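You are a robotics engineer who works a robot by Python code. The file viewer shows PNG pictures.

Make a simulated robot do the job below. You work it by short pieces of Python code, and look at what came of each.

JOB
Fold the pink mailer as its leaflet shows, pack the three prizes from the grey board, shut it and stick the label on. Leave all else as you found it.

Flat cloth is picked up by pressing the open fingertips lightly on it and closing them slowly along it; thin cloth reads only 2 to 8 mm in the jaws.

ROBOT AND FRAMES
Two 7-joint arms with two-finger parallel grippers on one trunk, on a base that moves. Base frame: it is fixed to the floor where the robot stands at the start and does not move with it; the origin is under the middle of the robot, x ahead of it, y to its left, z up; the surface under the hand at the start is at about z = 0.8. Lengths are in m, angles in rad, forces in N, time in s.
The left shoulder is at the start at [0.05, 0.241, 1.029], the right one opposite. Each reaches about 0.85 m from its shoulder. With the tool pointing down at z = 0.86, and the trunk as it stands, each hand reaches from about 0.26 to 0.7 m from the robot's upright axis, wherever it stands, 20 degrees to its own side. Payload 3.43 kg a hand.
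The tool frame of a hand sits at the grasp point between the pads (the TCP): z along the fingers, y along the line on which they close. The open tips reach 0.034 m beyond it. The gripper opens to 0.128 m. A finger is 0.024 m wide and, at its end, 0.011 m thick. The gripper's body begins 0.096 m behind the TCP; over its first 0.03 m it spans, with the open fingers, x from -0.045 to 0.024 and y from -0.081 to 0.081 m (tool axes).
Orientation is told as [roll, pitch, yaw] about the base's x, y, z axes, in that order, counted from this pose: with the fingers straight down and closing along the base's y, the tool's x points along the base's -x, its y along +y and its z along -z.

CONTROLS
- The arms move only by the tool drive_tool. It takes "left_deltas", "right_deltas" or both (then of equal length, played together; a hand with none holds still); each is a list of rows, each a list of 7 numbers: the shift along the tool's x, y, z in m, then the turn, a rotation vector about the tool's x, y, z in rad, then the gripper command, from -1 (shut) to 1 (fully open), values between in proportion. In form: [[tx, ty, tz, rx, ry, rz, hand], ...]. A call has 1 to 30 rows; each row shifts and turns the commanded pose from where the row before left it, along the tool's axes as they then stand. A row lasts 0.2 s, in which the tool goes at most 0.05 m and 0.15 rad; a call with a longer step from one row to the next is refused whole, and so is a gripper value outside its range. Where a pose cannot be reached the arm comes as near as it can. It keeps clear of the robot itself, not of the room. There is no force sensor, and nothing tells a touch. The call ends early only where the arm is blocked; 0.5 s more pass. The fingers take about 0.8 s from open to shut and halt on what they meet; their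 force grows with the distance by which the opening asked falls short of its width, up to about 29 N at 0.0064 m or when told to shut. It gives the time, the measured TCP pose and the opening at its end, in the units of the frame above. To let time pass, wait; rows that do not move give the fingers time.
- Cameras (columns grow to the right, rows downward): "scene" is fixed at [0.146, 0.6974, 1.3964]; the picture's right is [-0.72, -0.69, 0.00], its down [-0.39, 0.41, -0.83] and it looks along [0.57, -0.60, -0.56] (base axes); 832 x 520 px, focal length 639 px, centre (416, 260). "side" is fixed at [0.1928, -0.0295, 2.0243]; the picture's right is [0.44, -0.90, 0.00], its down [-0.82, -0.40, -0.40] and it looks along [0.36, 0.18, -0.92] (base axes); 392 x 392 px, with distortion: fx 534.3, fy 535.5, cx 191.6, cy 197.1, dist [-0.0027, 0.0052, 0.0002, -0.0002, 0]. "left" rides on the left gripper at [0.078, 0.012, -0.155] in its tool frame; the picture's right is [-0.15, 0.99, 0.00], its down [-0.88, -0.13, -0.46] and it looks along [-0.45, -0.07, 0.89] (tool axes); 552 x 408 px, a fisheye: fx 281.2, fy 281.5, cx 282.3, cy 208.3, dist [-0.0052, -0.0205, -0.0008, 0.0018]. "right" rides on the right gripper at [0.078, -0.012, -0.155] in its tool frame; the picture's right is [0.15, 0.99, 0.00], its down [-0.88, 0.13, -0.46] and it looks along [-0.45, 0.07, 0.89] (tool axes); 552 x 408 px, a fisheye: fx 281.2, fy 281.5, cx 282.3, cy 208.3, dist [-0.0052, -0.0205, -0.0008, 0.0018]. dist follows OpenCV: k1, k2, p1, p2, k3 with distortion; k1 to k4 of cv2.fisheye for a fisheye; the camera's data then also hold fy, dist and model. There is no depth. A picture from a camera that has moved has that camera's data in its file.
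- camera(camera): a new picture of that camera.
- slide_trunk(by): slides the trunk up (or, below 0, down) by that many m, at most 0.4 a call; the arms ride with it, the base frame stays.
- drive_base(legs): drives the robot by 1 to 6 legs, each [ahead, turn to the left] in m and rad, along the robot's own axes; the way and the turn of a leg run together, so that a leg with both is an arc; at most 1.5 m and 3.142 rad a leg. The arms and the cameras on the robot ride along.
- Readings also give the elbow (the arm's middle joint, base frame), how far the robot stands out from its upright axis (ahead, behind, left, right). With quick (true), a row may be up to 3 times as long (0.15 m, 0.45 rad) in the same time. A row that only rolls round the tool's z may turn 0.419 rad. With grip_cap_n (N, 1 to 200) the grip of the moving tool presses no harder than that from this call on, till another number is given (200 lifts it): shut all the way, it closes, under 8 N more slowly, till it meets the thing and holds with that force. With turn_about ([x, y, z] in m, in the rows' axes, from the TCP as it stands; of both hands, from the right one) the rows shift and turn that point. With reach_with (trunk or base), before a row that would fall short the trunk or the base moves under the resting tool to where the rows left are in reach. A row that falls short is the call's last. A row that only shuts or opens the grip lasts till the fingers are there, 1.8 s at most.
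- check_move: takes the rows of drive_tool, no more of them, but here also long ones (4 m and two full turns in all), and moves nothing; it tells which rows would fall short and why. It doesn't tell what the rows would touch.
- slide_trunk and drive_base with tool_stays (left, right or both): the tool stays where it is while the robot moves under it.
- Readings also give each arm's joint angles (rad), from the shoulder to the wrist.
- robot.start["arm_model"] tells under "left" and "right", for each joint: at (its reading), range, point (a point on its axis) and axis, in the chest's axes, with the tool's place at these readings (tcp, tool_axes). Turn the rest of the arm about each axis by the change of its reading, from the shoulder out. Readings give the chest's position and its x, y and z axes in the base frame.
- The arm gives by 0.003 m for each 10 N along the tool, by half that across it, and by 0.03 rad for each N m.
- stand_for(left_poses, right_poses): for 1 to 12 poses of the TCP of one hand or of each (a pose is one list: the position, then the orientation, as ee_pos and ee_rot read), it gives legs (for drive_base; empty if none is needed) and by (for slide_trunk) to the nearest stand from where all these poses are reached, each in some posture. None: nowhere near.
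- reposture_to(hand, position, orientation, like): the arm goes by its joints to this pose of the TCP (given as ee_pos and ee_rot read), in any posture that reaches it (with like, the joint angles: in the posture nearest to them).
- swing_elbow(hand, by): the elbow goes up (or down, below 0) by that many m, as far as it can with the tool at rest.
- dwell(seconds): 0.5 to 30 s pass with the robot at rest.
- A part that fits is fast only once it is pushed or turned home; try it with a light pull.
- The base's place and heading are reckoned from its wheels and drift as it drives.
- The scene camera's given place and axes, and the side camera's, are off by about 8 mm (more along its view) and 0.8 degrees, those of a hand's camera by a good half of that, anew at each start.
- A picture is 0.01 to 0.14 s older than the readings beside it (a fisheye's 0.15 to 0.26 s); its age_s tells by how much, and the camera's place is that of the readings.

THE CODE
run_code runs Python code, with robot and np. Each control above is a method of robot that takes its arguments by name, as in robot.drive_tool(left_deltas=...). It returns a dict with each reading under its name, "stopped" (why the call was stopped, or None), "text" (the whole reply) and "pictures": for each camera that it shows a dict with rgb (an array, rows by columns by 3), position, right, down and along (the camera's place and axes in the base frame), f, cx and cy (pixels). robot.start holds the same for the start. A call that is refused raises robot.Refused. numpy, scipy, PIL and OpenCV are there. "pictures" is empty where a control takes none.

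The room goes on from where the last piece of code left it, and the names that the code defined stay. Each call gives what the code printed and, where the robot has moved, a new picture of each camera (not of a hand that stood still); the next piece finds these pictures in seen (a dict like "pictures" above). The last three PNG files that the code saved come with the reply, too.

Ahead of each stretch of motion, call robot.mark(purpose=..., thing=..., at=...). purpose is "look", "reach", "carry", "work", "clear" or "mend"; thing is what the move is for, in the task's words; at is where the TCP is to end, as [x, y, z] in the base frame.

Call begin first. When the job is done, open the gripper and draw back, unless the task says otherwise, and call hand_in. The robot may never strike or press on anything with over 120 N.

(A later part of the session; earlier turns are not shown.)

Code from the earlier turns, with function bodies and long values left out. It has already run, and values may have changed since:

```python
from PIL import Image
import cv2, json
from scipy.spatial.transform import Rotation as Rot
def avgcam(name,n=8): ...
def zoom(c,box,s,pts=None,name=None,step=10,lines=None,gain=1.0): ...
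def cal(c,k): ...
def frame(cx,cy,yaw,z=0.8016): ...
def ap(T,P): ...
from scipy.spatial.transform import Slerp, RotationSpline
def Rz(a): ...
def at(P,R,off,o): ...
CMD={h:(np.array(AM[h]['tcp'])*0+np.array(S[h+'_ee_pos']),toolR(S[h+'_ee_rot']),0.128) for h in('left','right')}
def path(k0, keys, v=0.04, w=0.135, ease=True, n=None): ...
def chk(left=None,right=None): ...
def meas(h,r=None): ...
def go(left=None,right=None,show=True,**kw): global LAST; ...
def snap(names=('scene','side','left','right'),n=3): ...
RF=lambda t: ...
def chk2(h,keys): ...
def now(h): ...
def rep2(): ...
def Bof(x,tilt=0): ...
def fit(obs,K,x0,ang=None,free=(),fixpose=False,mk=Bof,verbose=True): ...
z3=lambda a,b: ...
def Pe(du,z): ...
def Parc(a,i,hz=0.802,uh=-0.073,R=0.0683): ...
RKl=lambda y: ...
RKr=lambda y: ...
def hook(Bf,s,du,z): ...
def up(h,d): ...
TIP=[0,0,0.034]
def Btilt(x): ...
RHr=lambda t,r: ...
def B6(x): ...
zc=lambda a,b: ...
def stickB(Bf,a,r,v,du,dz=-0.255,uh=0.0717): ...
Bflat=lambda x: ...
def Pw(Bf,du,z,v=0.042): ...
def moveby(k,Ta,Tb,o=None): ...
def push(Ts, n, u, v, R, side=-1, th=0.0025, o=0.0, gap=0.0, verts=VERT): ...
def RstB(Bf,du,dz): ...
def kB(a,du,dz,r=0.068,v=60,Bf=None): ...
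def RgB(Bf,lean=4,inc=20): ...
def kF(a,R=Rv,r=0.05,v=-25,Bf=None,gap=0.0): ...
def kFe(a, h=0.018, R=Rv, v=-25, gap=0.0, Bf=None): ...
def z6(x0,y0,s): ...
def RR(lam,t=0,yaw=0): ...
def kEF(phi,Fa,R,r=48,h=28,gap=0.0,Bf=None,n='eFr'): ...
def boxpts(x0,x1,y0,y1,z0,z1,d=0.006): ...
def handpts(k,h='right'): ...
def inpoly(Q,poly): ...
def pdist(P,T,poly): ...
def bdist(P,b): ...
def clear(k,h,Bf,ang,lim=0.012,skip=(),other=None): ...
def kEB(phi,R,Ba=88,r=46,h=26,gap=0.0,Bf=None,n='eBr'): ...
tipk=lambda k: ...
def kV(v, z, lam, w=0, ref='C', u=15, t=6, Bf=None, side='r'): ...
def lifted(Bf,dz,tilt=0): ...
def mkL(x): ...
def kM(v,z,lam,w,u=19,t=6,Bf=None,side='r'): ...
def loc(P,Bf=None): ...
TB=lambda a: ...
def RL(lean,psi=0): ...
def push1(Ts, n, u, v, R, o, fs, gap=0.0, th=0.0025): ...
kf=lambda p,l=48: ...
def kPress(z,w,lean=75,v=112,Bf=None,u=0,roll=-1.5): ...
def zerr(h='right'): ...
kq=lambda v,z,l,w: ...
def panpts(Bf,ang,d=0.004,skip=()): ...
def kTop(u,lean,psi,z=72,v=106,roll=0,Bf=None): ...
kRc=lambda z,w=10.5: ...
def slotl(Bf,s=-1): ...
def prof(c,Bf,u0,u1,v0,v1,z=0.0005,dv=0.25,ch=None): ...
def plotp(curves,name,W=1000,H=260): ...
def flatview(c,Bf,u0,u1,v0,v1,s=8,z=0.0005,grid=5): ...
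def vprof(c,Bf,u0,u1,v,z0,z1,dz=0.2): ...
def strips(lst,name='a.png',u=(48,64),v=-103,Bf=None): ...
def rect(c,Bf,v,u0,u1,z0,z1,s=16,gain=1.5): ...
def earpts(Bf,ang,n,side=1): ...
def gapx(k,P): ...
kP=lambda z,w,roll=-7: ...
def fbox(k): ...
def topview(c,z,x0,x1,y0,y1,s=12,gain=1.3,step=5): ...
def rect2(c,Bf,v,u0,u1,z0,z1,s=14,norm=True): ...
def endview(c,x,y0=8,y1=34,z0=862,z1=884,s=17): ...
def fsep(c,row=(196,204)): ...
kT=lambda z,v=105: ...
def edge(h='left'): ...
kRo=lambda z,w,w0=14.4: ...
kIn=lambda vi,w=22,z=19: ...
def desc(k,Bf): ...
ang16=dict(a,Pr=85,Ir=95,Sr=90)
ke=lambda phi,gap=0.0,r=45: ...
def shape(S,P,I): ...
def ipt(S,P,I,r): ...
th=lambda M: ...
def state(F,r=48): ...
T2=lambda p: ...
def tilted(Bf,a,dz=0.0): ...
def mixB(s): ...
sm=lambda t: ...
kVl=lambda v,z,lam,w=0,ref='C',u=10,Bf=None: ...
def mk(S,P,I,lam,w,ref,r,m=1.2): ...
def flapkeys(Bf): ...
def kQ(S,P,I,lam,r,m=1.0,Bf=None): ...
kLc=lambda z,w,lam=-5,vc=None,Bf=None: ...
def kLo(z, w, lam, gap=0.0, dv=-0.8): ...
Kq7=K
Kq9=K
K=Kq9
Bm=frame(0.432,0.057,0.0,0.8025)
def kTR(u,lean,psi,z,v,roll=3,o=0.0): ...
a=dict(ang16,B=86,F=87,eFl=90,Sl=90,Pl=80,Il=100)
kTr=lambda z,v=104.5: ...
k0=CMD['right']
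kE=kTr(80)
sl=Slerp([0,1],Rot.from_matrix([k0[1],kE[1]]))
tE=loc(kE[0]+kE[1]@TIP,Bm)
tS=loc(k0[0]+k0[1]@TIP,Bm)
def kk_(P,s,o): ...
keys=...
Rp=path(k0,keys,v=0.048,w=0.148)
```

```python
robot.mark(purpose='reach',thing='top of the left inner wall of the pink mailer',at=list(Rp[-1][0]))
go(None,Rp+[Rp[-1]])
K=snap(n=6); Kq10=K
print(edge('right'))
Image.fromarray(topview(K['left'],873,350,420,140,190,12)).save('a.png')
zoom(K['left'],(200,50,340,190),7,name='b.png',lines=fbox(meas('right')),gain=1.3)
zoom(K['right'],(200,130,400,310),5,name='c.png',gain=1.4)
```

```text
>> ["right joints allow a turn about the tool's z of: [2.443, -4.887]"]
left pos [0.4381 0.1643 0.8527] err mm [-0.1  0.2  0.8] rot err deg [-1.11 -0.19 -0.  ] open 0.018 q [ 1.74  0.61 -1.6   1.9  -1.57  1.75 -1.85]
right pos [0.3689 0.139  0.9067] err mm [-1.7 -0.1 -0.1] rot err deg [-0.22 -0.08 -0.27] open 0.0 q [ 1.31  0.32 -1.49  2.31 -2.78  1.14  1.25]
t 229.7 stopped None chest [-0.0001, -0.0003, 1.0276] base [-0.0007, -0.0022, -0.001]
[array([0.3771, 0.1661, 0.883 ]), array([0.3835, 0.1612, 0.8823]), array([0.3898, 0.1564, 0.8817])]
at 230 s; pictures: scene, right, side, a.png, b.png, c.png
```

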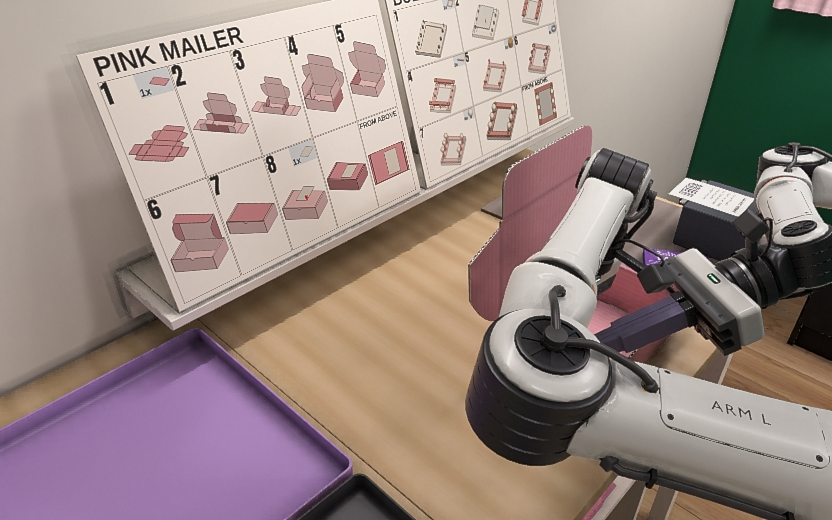

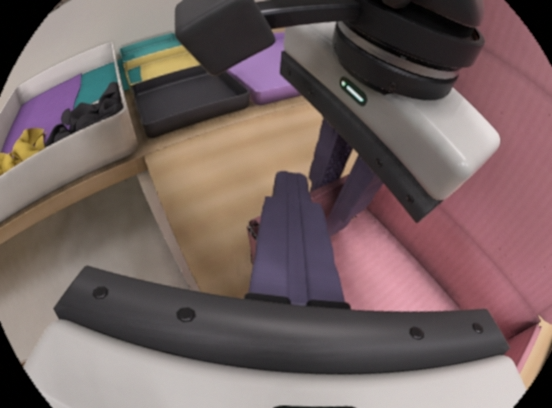

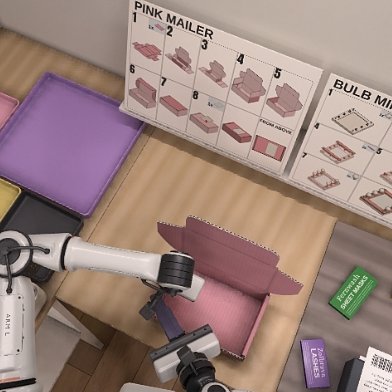

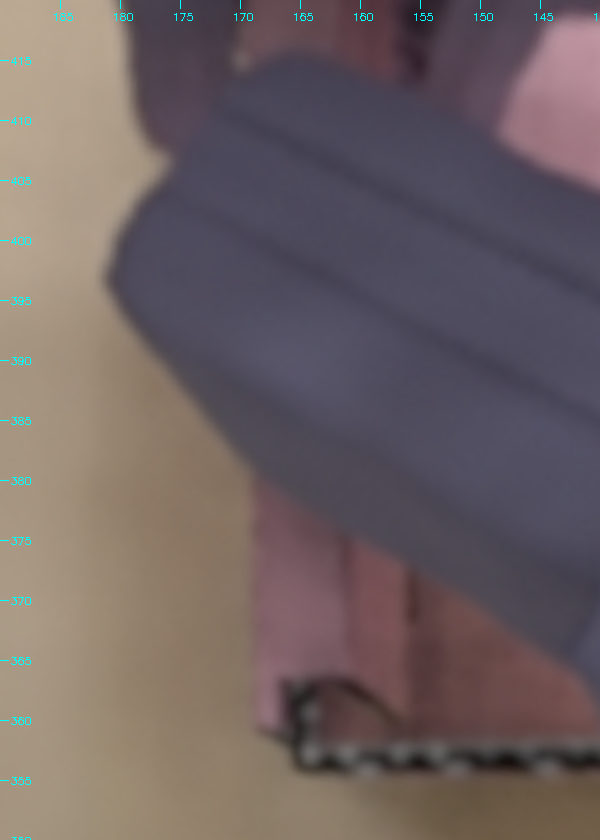

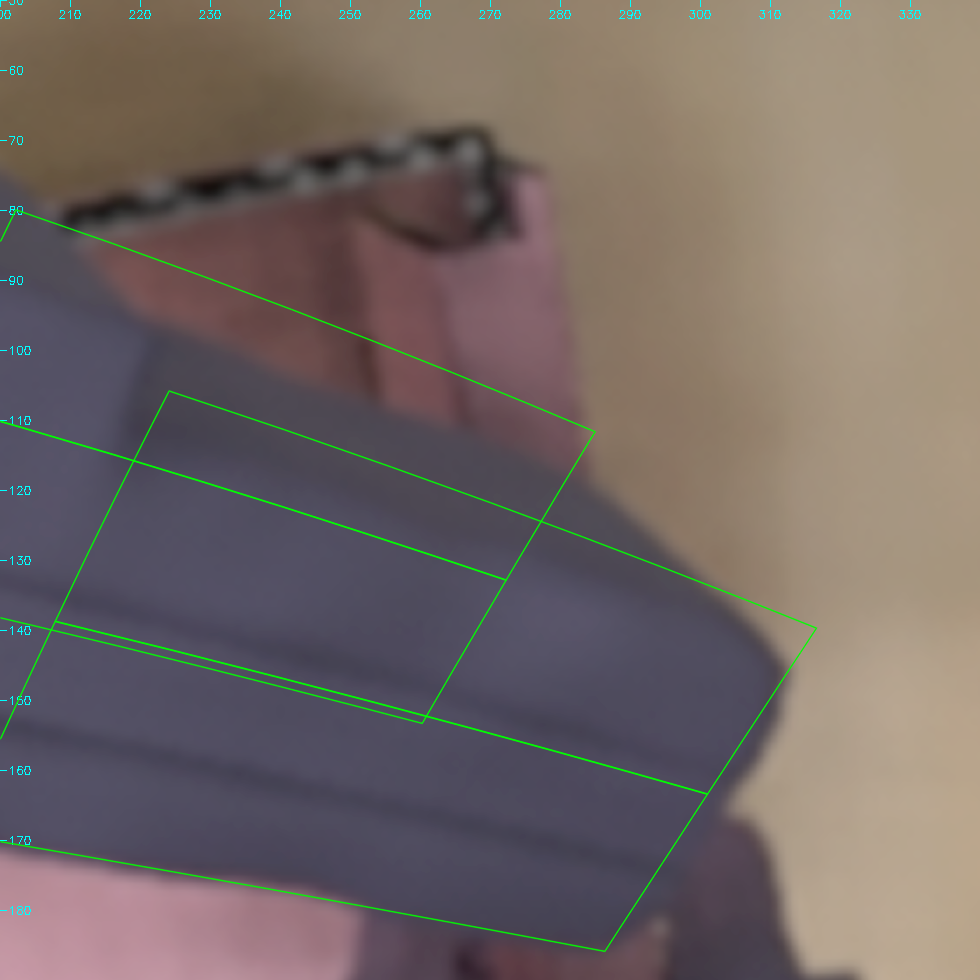

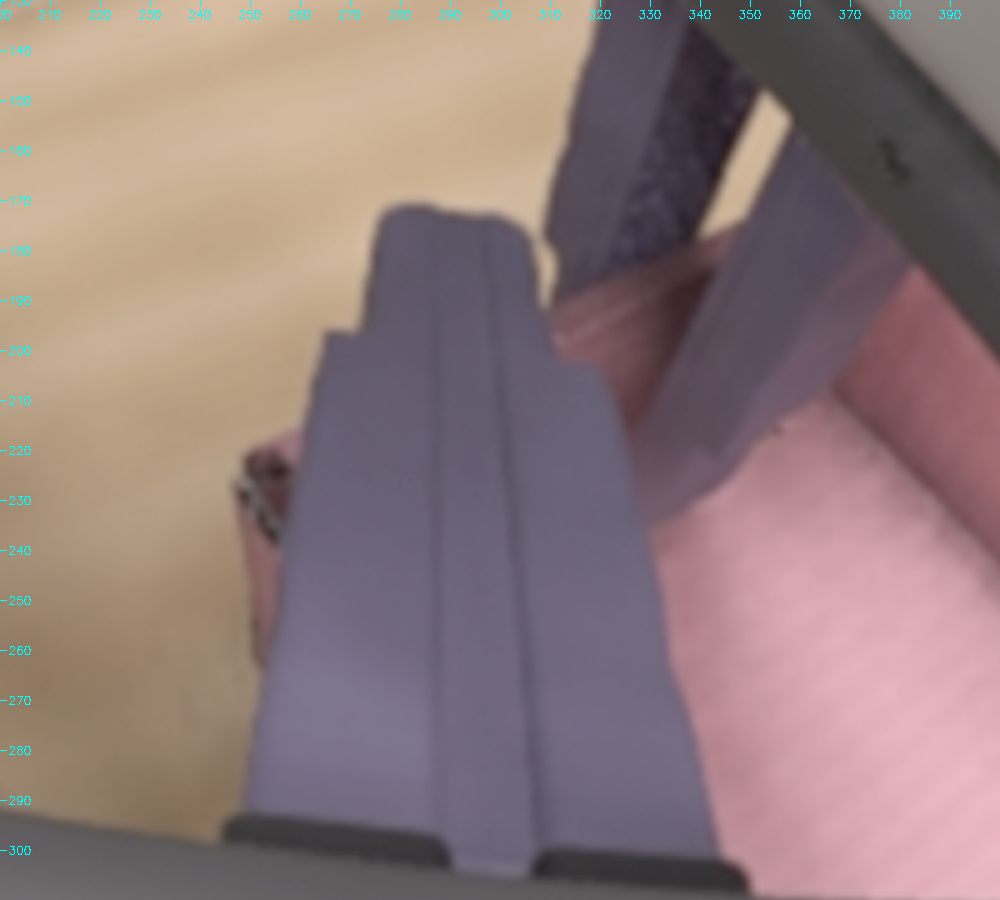

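```python
Rr=[kTr(76),kTr(71),kTr(67),kTr(64)]
robot.mark(purpose='work',thing='top of the left inner wall of the pink mailer',at=list(kTr(61)[0]))
go(None,Rr)
print(edge('right'))
Ka=snap(('left','right'),n=4)
go([CMD['left']]*4,[kTr(62,104),kTr(60,103.5),kTr(60,103.5),kTr(60,103.5)],grip_cap_n=6)
K=snap(n=6); Kq11=K
print(edge('right'))
Image.fromarray(np.hstack([topview(k['left'],873,350,420,145,180,12) for k in (Kq10,Ka,K)])).save('a.png')
Image.fromarray(np.hstack([zoom(k['right'],(305,165,385,245),7,gain=1.5) for k in (Kq10,Ka,K)])).save('b.png')
Image.fromarray(np.hstack([zoom(k['left'],(250,170,320,285),7,gain=1.5) for k in (Kq10,Ka,K)])).save('c.png')
```

```text
>> ["right joints allow a turn about the tool's z of: [2.443, -4.538]"]
left pos [0.4381 0.1644 0.8527] err mm [-0.1  0.3  0.8] rot err deg [-0.94 -0.19  0.07] open 0.018 q [ 1.74  0.61 -1.6   1.9  -1.57  1.75 -1.85]
right pos [0.3717 0.14   0.8969] err mm [1.1 0.9 6.1] rot err deg [ 0.69 -1.04 -0.17] open 0.0 q [ 1.27  0.33 -1.51  2.3  -2.86  1.12  1.25]
t 230.8 stopped None chest [-0.0006, -0.0007, 1.0278] base [-0.0007, -0.0022, -0.001]
[array([0.3802, 0.1675, 0.8737]), array([0.3866, 0.1627, 0.8731]), array([0.393 , 0.1579, 0.8726])]
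>> ["left joints allow a turn about the tool's z of: [1.047, -4.887]", "right joints allow a turn about the tool's z of: [2.443, -4.363]"]
left pos [0.4379 0.1644 0.8522] err mm [-0.3  0.3  0.3] rot err deg [-0.76 -0.36  0.15] open 0.0184 q [ 1.74  0.61 -1.6   1.9  -1.57  1.75 -1.85]
right pos [0.3707 0.1388 0.8945] err mm [0.1 0.7 7.7] rot err deg [ 1.21 -1.5  -0.24] open 0.0 q [ 1.26  0.33 -1.52  2.31 -2.88  1.11  1.25]
t 231.7 stopped None chest [-0.0007, 0.0001, 1.0278] base [-0.0007, -0.0022, -0.001]
[array([0.3795, 0.1665, 0.8716]), array([0.3858, 0.1617, 0.8711]), array([0.3922, 0.1568, 0.8705])]
at 232 s; pictures: scene, right, side, a.png, b.png, c.png
```

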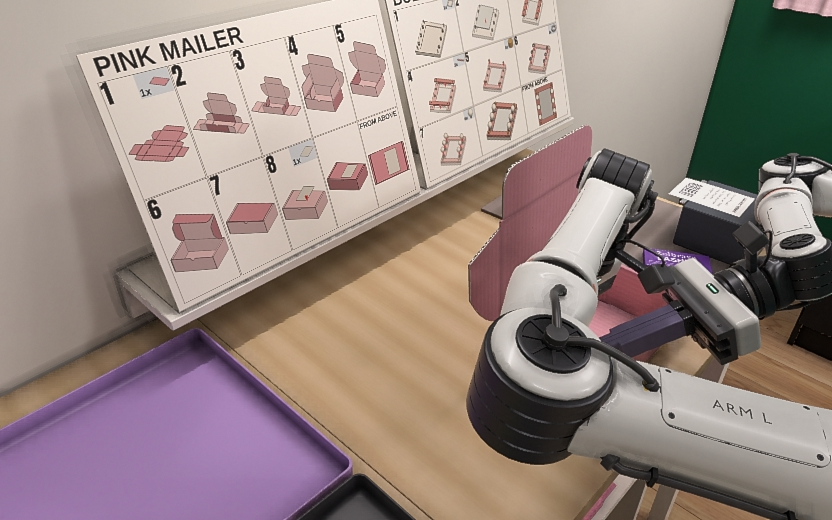

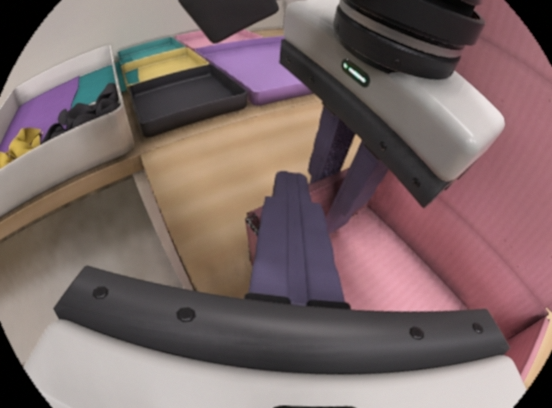

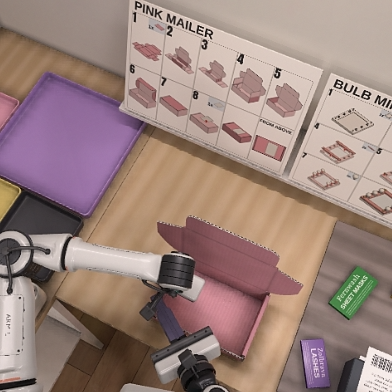

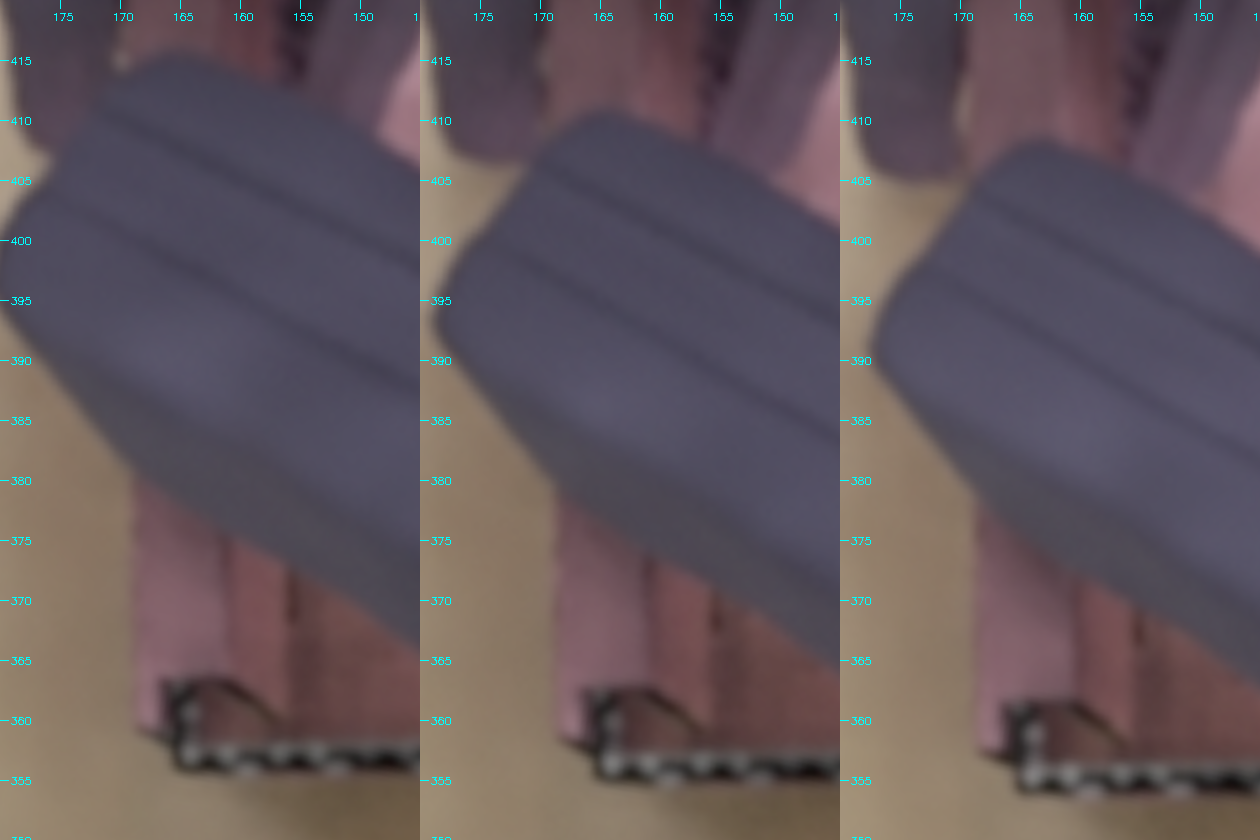

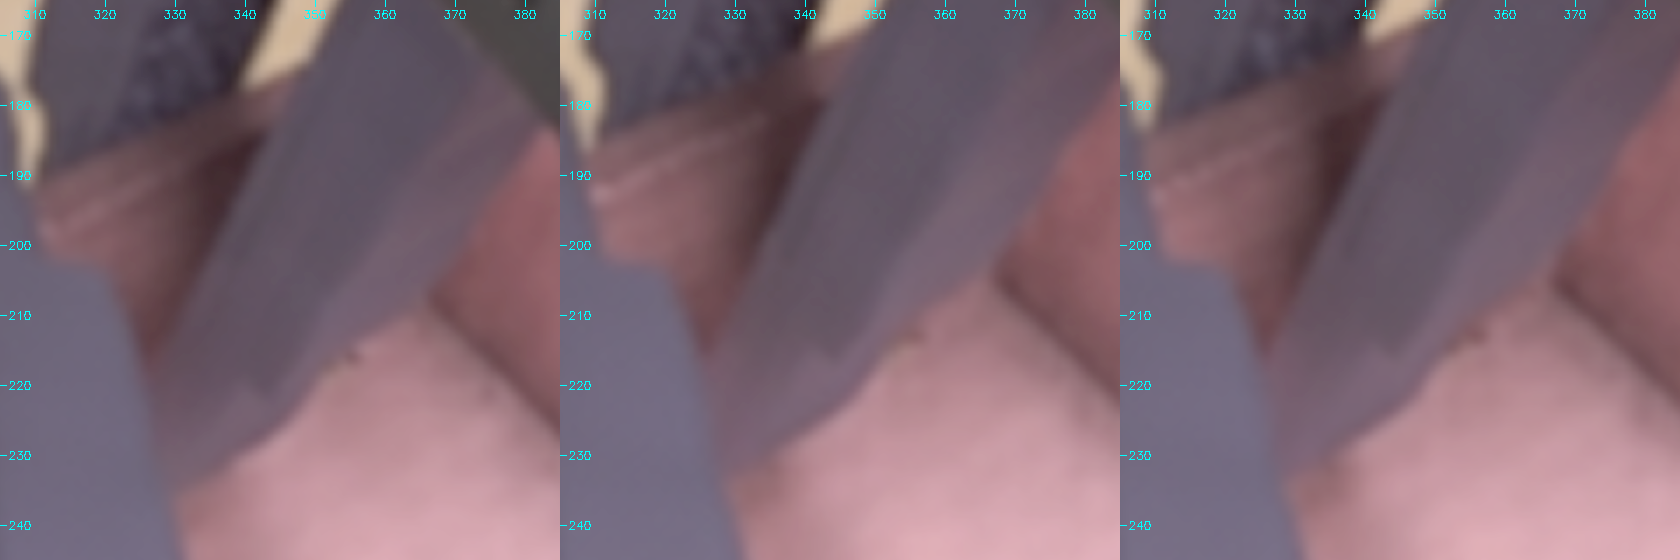

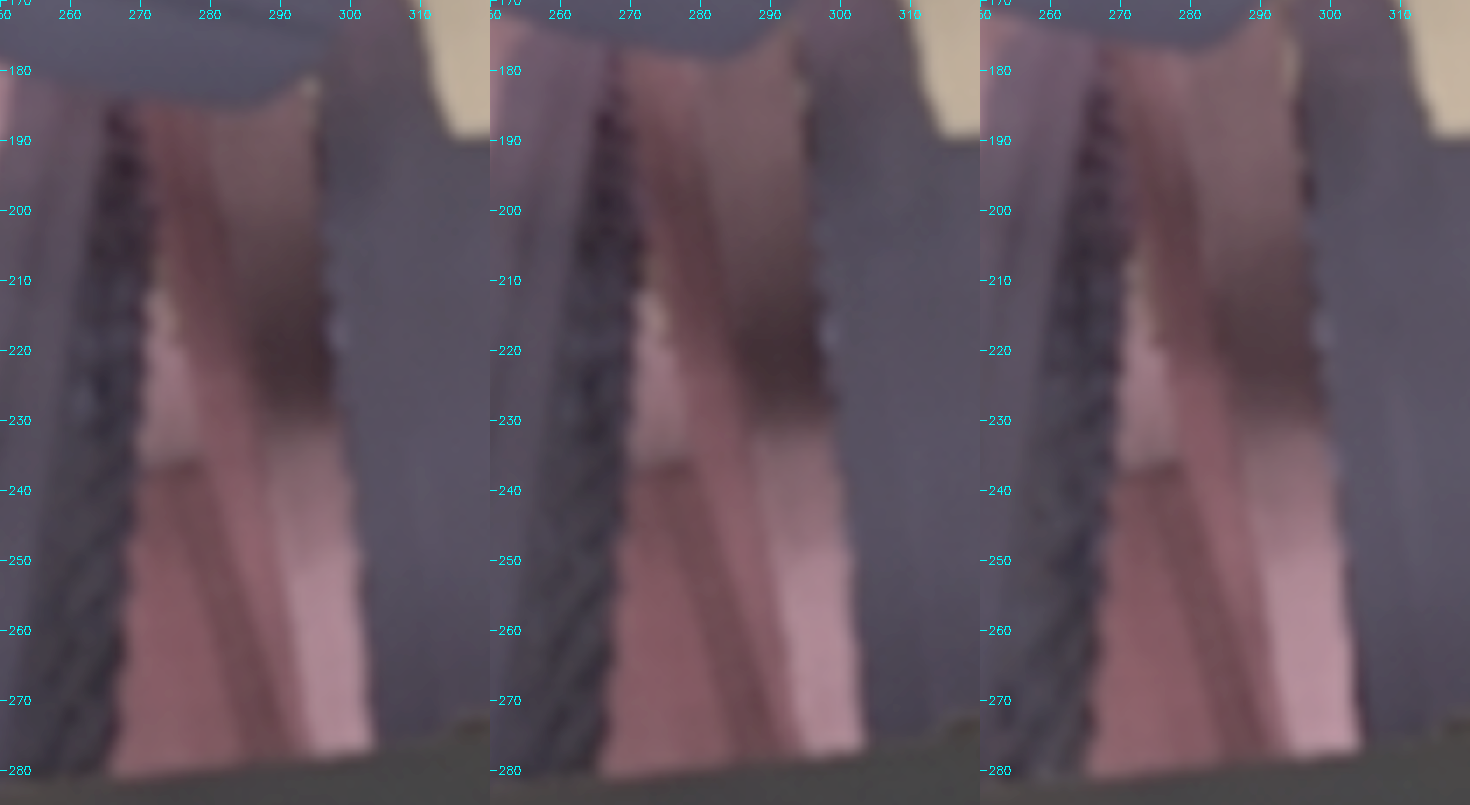

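```python
p,R,_=CMD['left']
L=[(p,R,0.022),(p,R,0.022),(p+[0,-0.0005,0],R,0.032)]+[(p+[0,-0.0005,0],R,0.032)]*6
Rr=[kTr(58.5,103.5)]*4+[kTr(63,104),kTr(69,104.5),kTr(76,104.5),kTr(82,103),kTr(82,103)]
robot.mark(purpose='clear',thing='left inner wall of the pink mailer',at=list(Rr[-1][0]))
go(L,Rr,grip_cap_n=200)
K=snap(n=6); Kq12=K
Image.fromarray(np.hstack([topview(k['left'],873,350,420,145,180,12) for k in (Kq10,Kq11,K)])).save('a.png')
Image.fromarray(np.hstack([zoom(k['right'],(305,165,385,255),7,gain=1.5) for k in (Kq10,Kq11,K)])).save('b.png')
Image.fromarray(np.hstack([zoom(k['left'],(240,170,320,285),7,gain=1.5) for k in (Kq7,Kq11,K)])).save('c.png')
```

```text
>> ["left joints allow a turn about the tool's z of: [1.047, -4.887]", "right joints allow a turn about the tool's z of: [2.618, -4.887]"]
left pos [0.4383 0.1648 0.8517] err mm [ 0.1  1.2 -0.2] rot err deg [-0.14 -0.25  0.04] open 0.0324 q [ 1.74  0.6  -1.61  1.9  -1.58  1.75 -1.84]
right pos [0.3702 0.1388 0.907 ] err mm [-0.4  1.2 -1.8] rot err deg [-0.18 -0.13  0.01] open 0.0 q [ 1.28  0.32 -1.47  2.31 -2.79  1.14  1.22]
t 233.8 stopped None chest [0.0007, 0.0004, 1.0304] base [-0.0007, -0.0022, -0.001]
at 234 s; pictures: scene, right, left, side, a.png, b.png, c.png
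```

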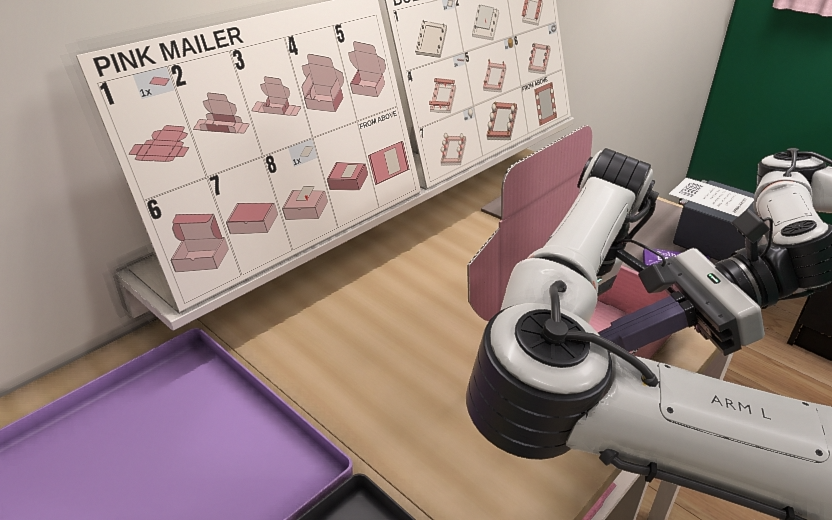

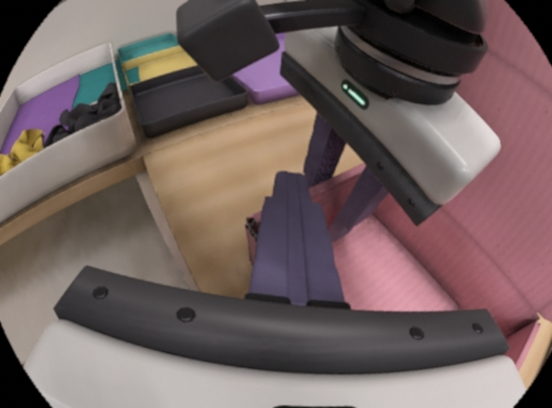

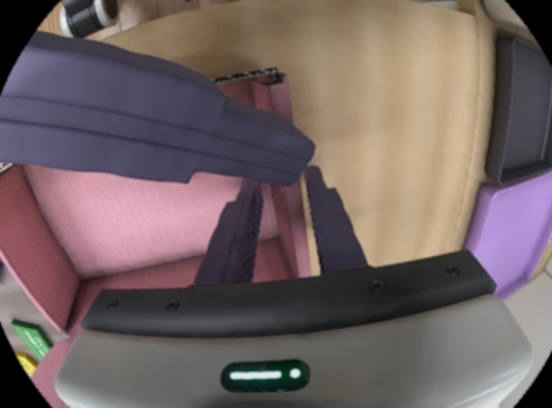

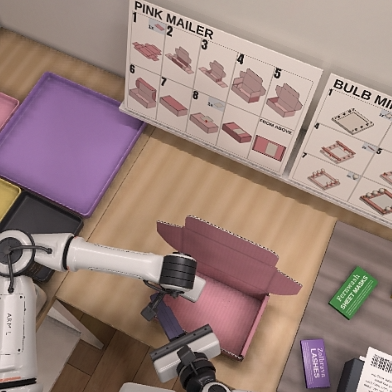

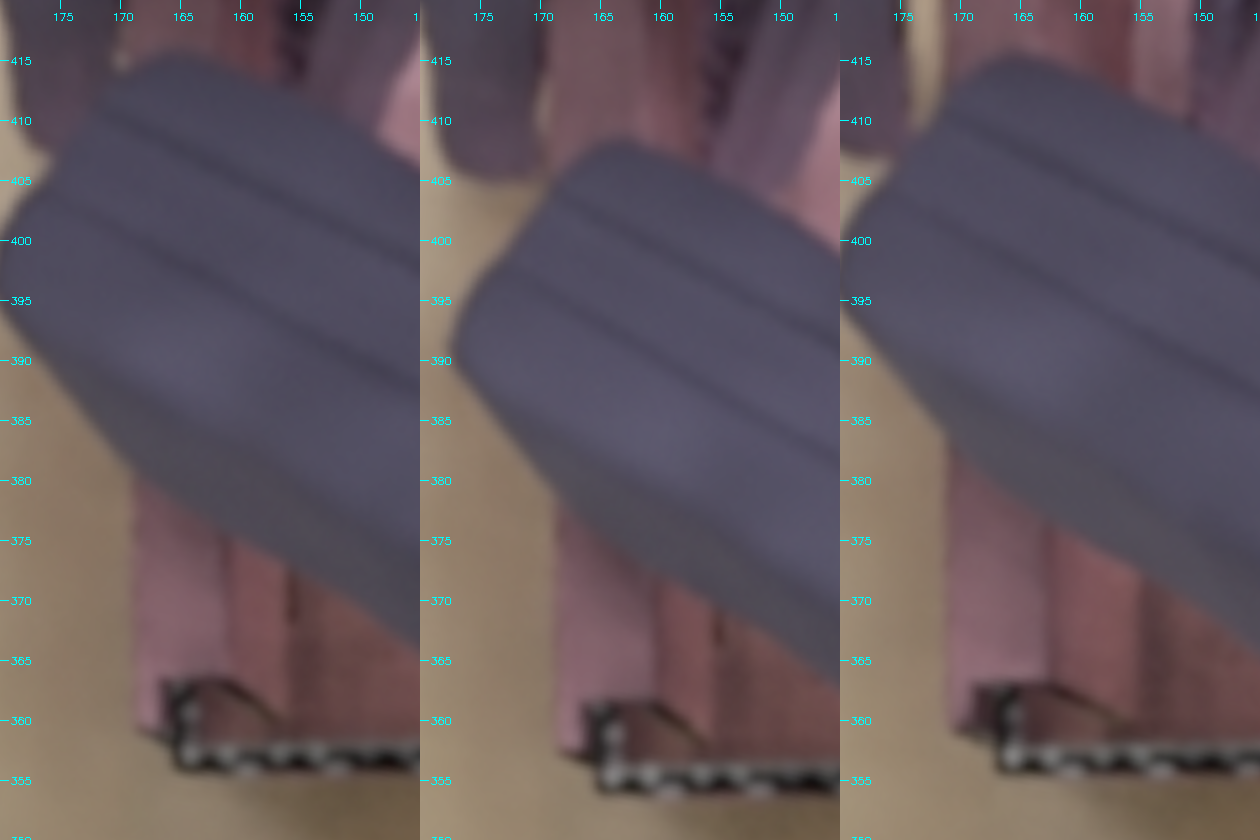

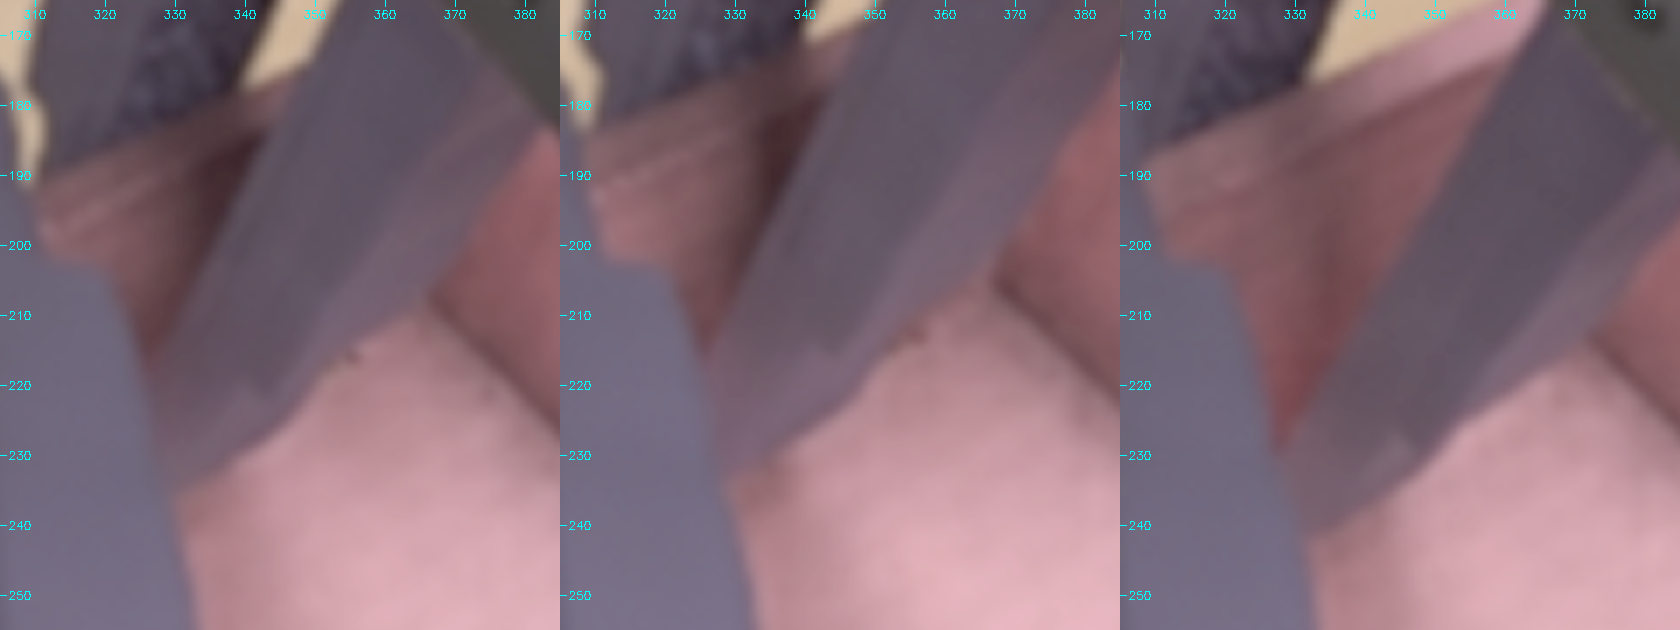

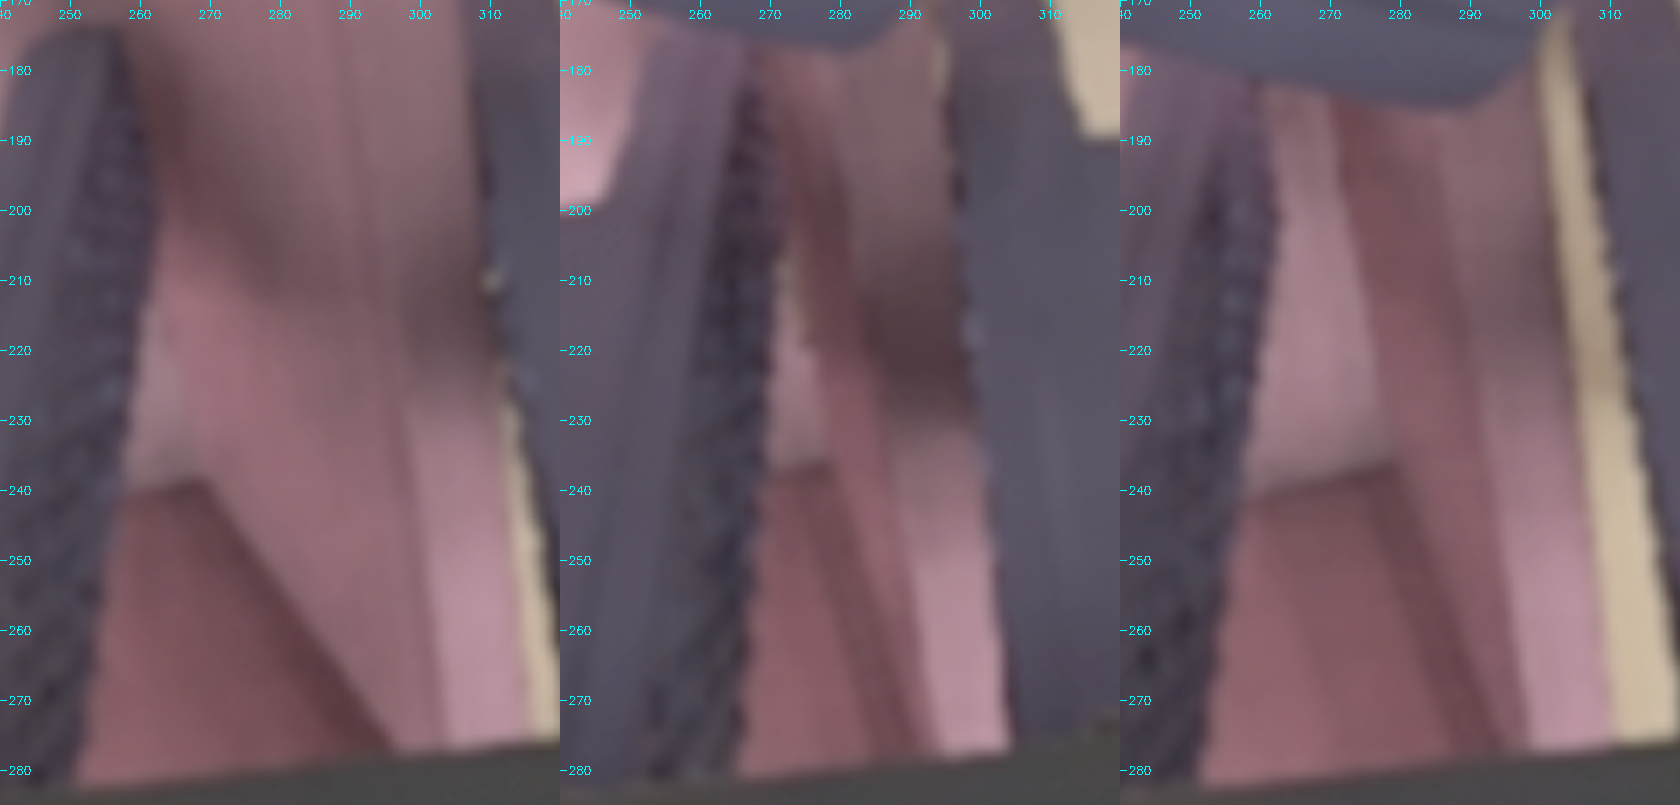

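```python
import inspect
Kr0=snap()
print(meas('left'),meas('right'))
Image.fromarray(cv2.resize(Kr0['scene']['rgb'],None,fx=1.8,fy=1.8,interpolation=cv2.INTER_CUBIC)).save('a.png')
Image.fromarray(cv2.resize(Kr0['side']['rgb'],None,fx=3,fy=3,interpolation=cv2.INTER_CUBIC)).save('b.png')
Image.fromarray(np.hstack([Kr0['left']['rgb'],Kr0['right']['rgb']])).save('c.png')
```

```text
(array([0.4383, 0.1648, 0.8517]), array([[-0.99406488, -0.02333652,  0.10625637],
       [-0.00099407,  0.97862905,  0.20563123],
       [-0.10878429,  0.20430516, -0.97284396]]), 0.0324) (array([0.3702, 0.1388, 0.907 ]), array([[ 0.29257509,  0.79680518,  0.52867885],
       [ 0.27179382, -0.59936193,  0.75292324],
       [ 0.91680311, -0.07659494, -0.39192509]]), 0.0)
at 234 s; pictures: a.png, b.png, c.png
```

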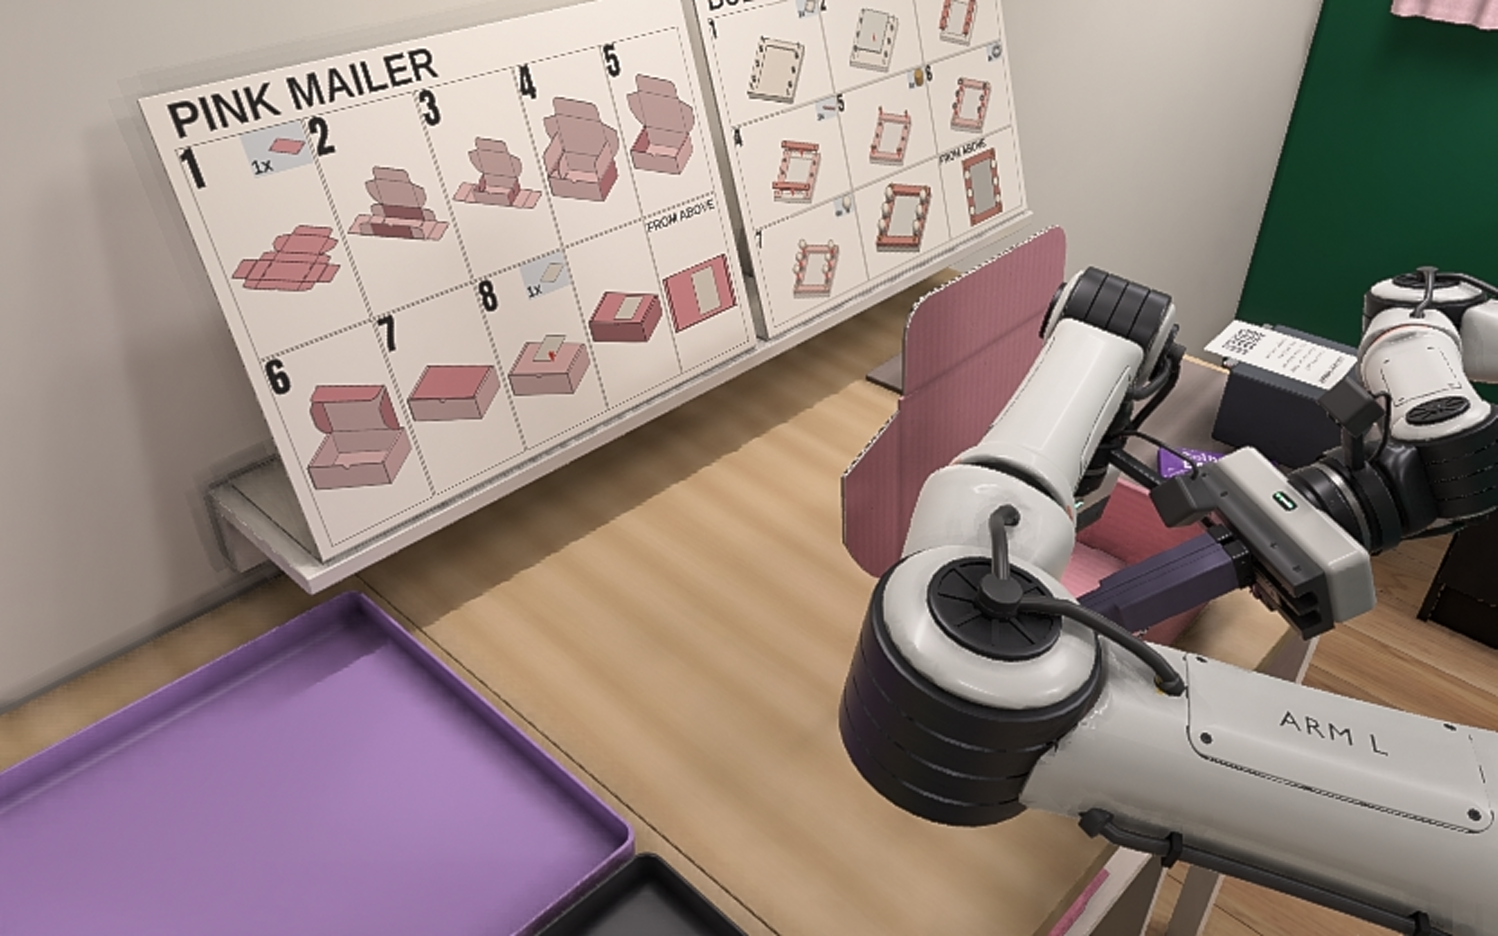

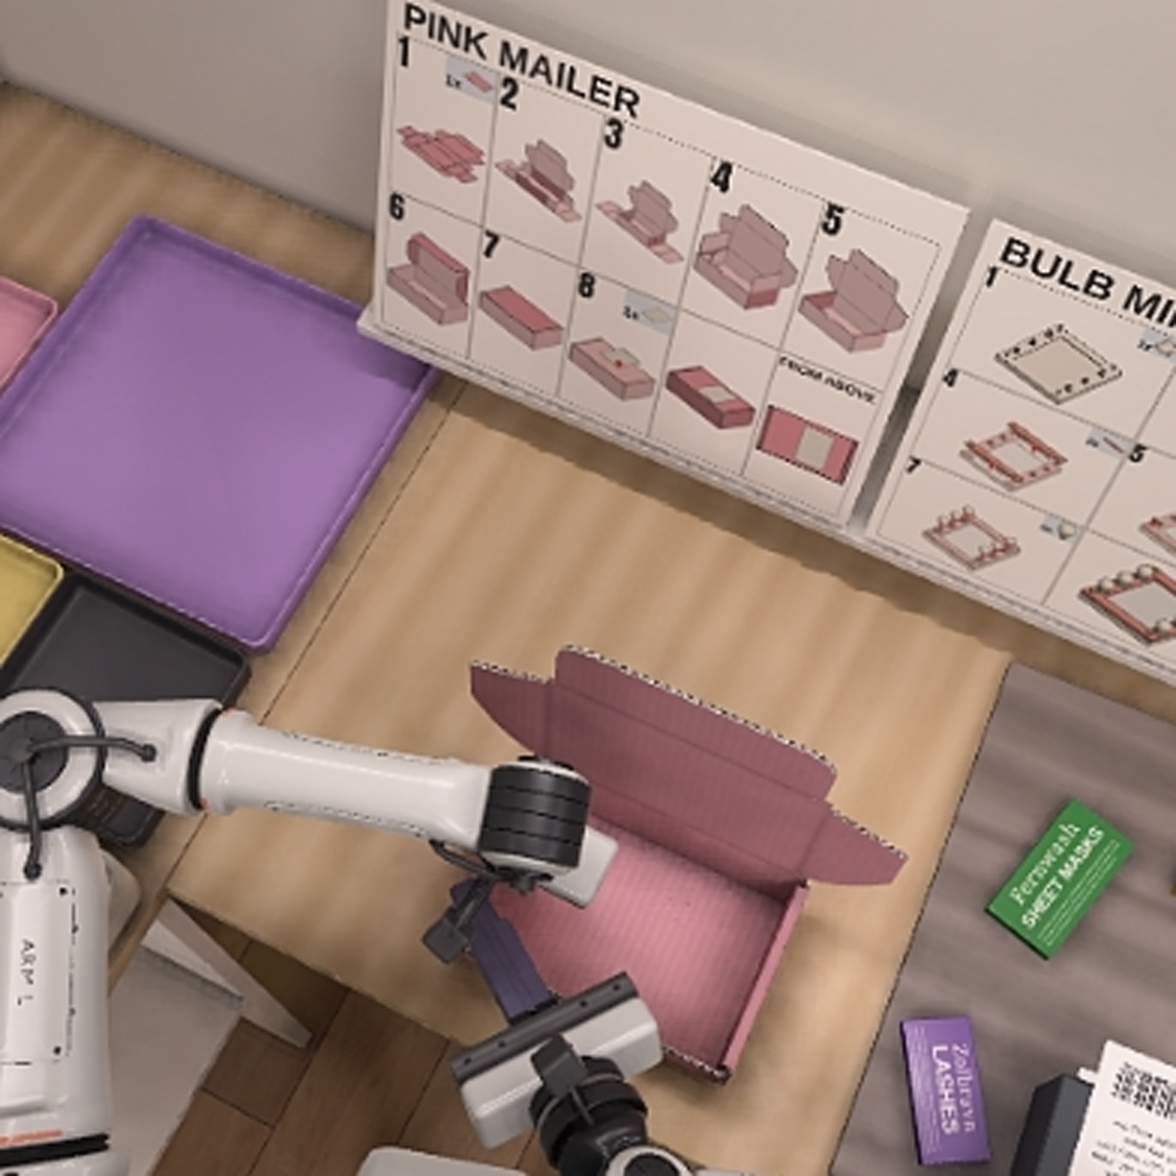

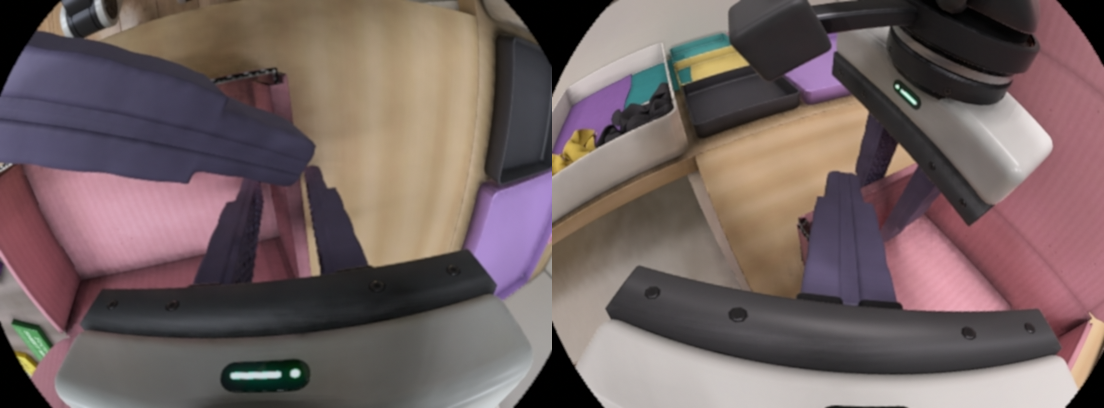

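```python
S=cal(avgcam('scene',10),'scene'); S2=cal(avgcam('side',10),'side')
zoom(S,(150,130,430,290),5,name='a.png',step=20)
zoom(S2,(280,230,392,392),7,name='b.png')
zoom(S,(630,160,800,290),7,name='c.png')
```

```text
at 234 s; pictures: a.png, b.png, c.png
```

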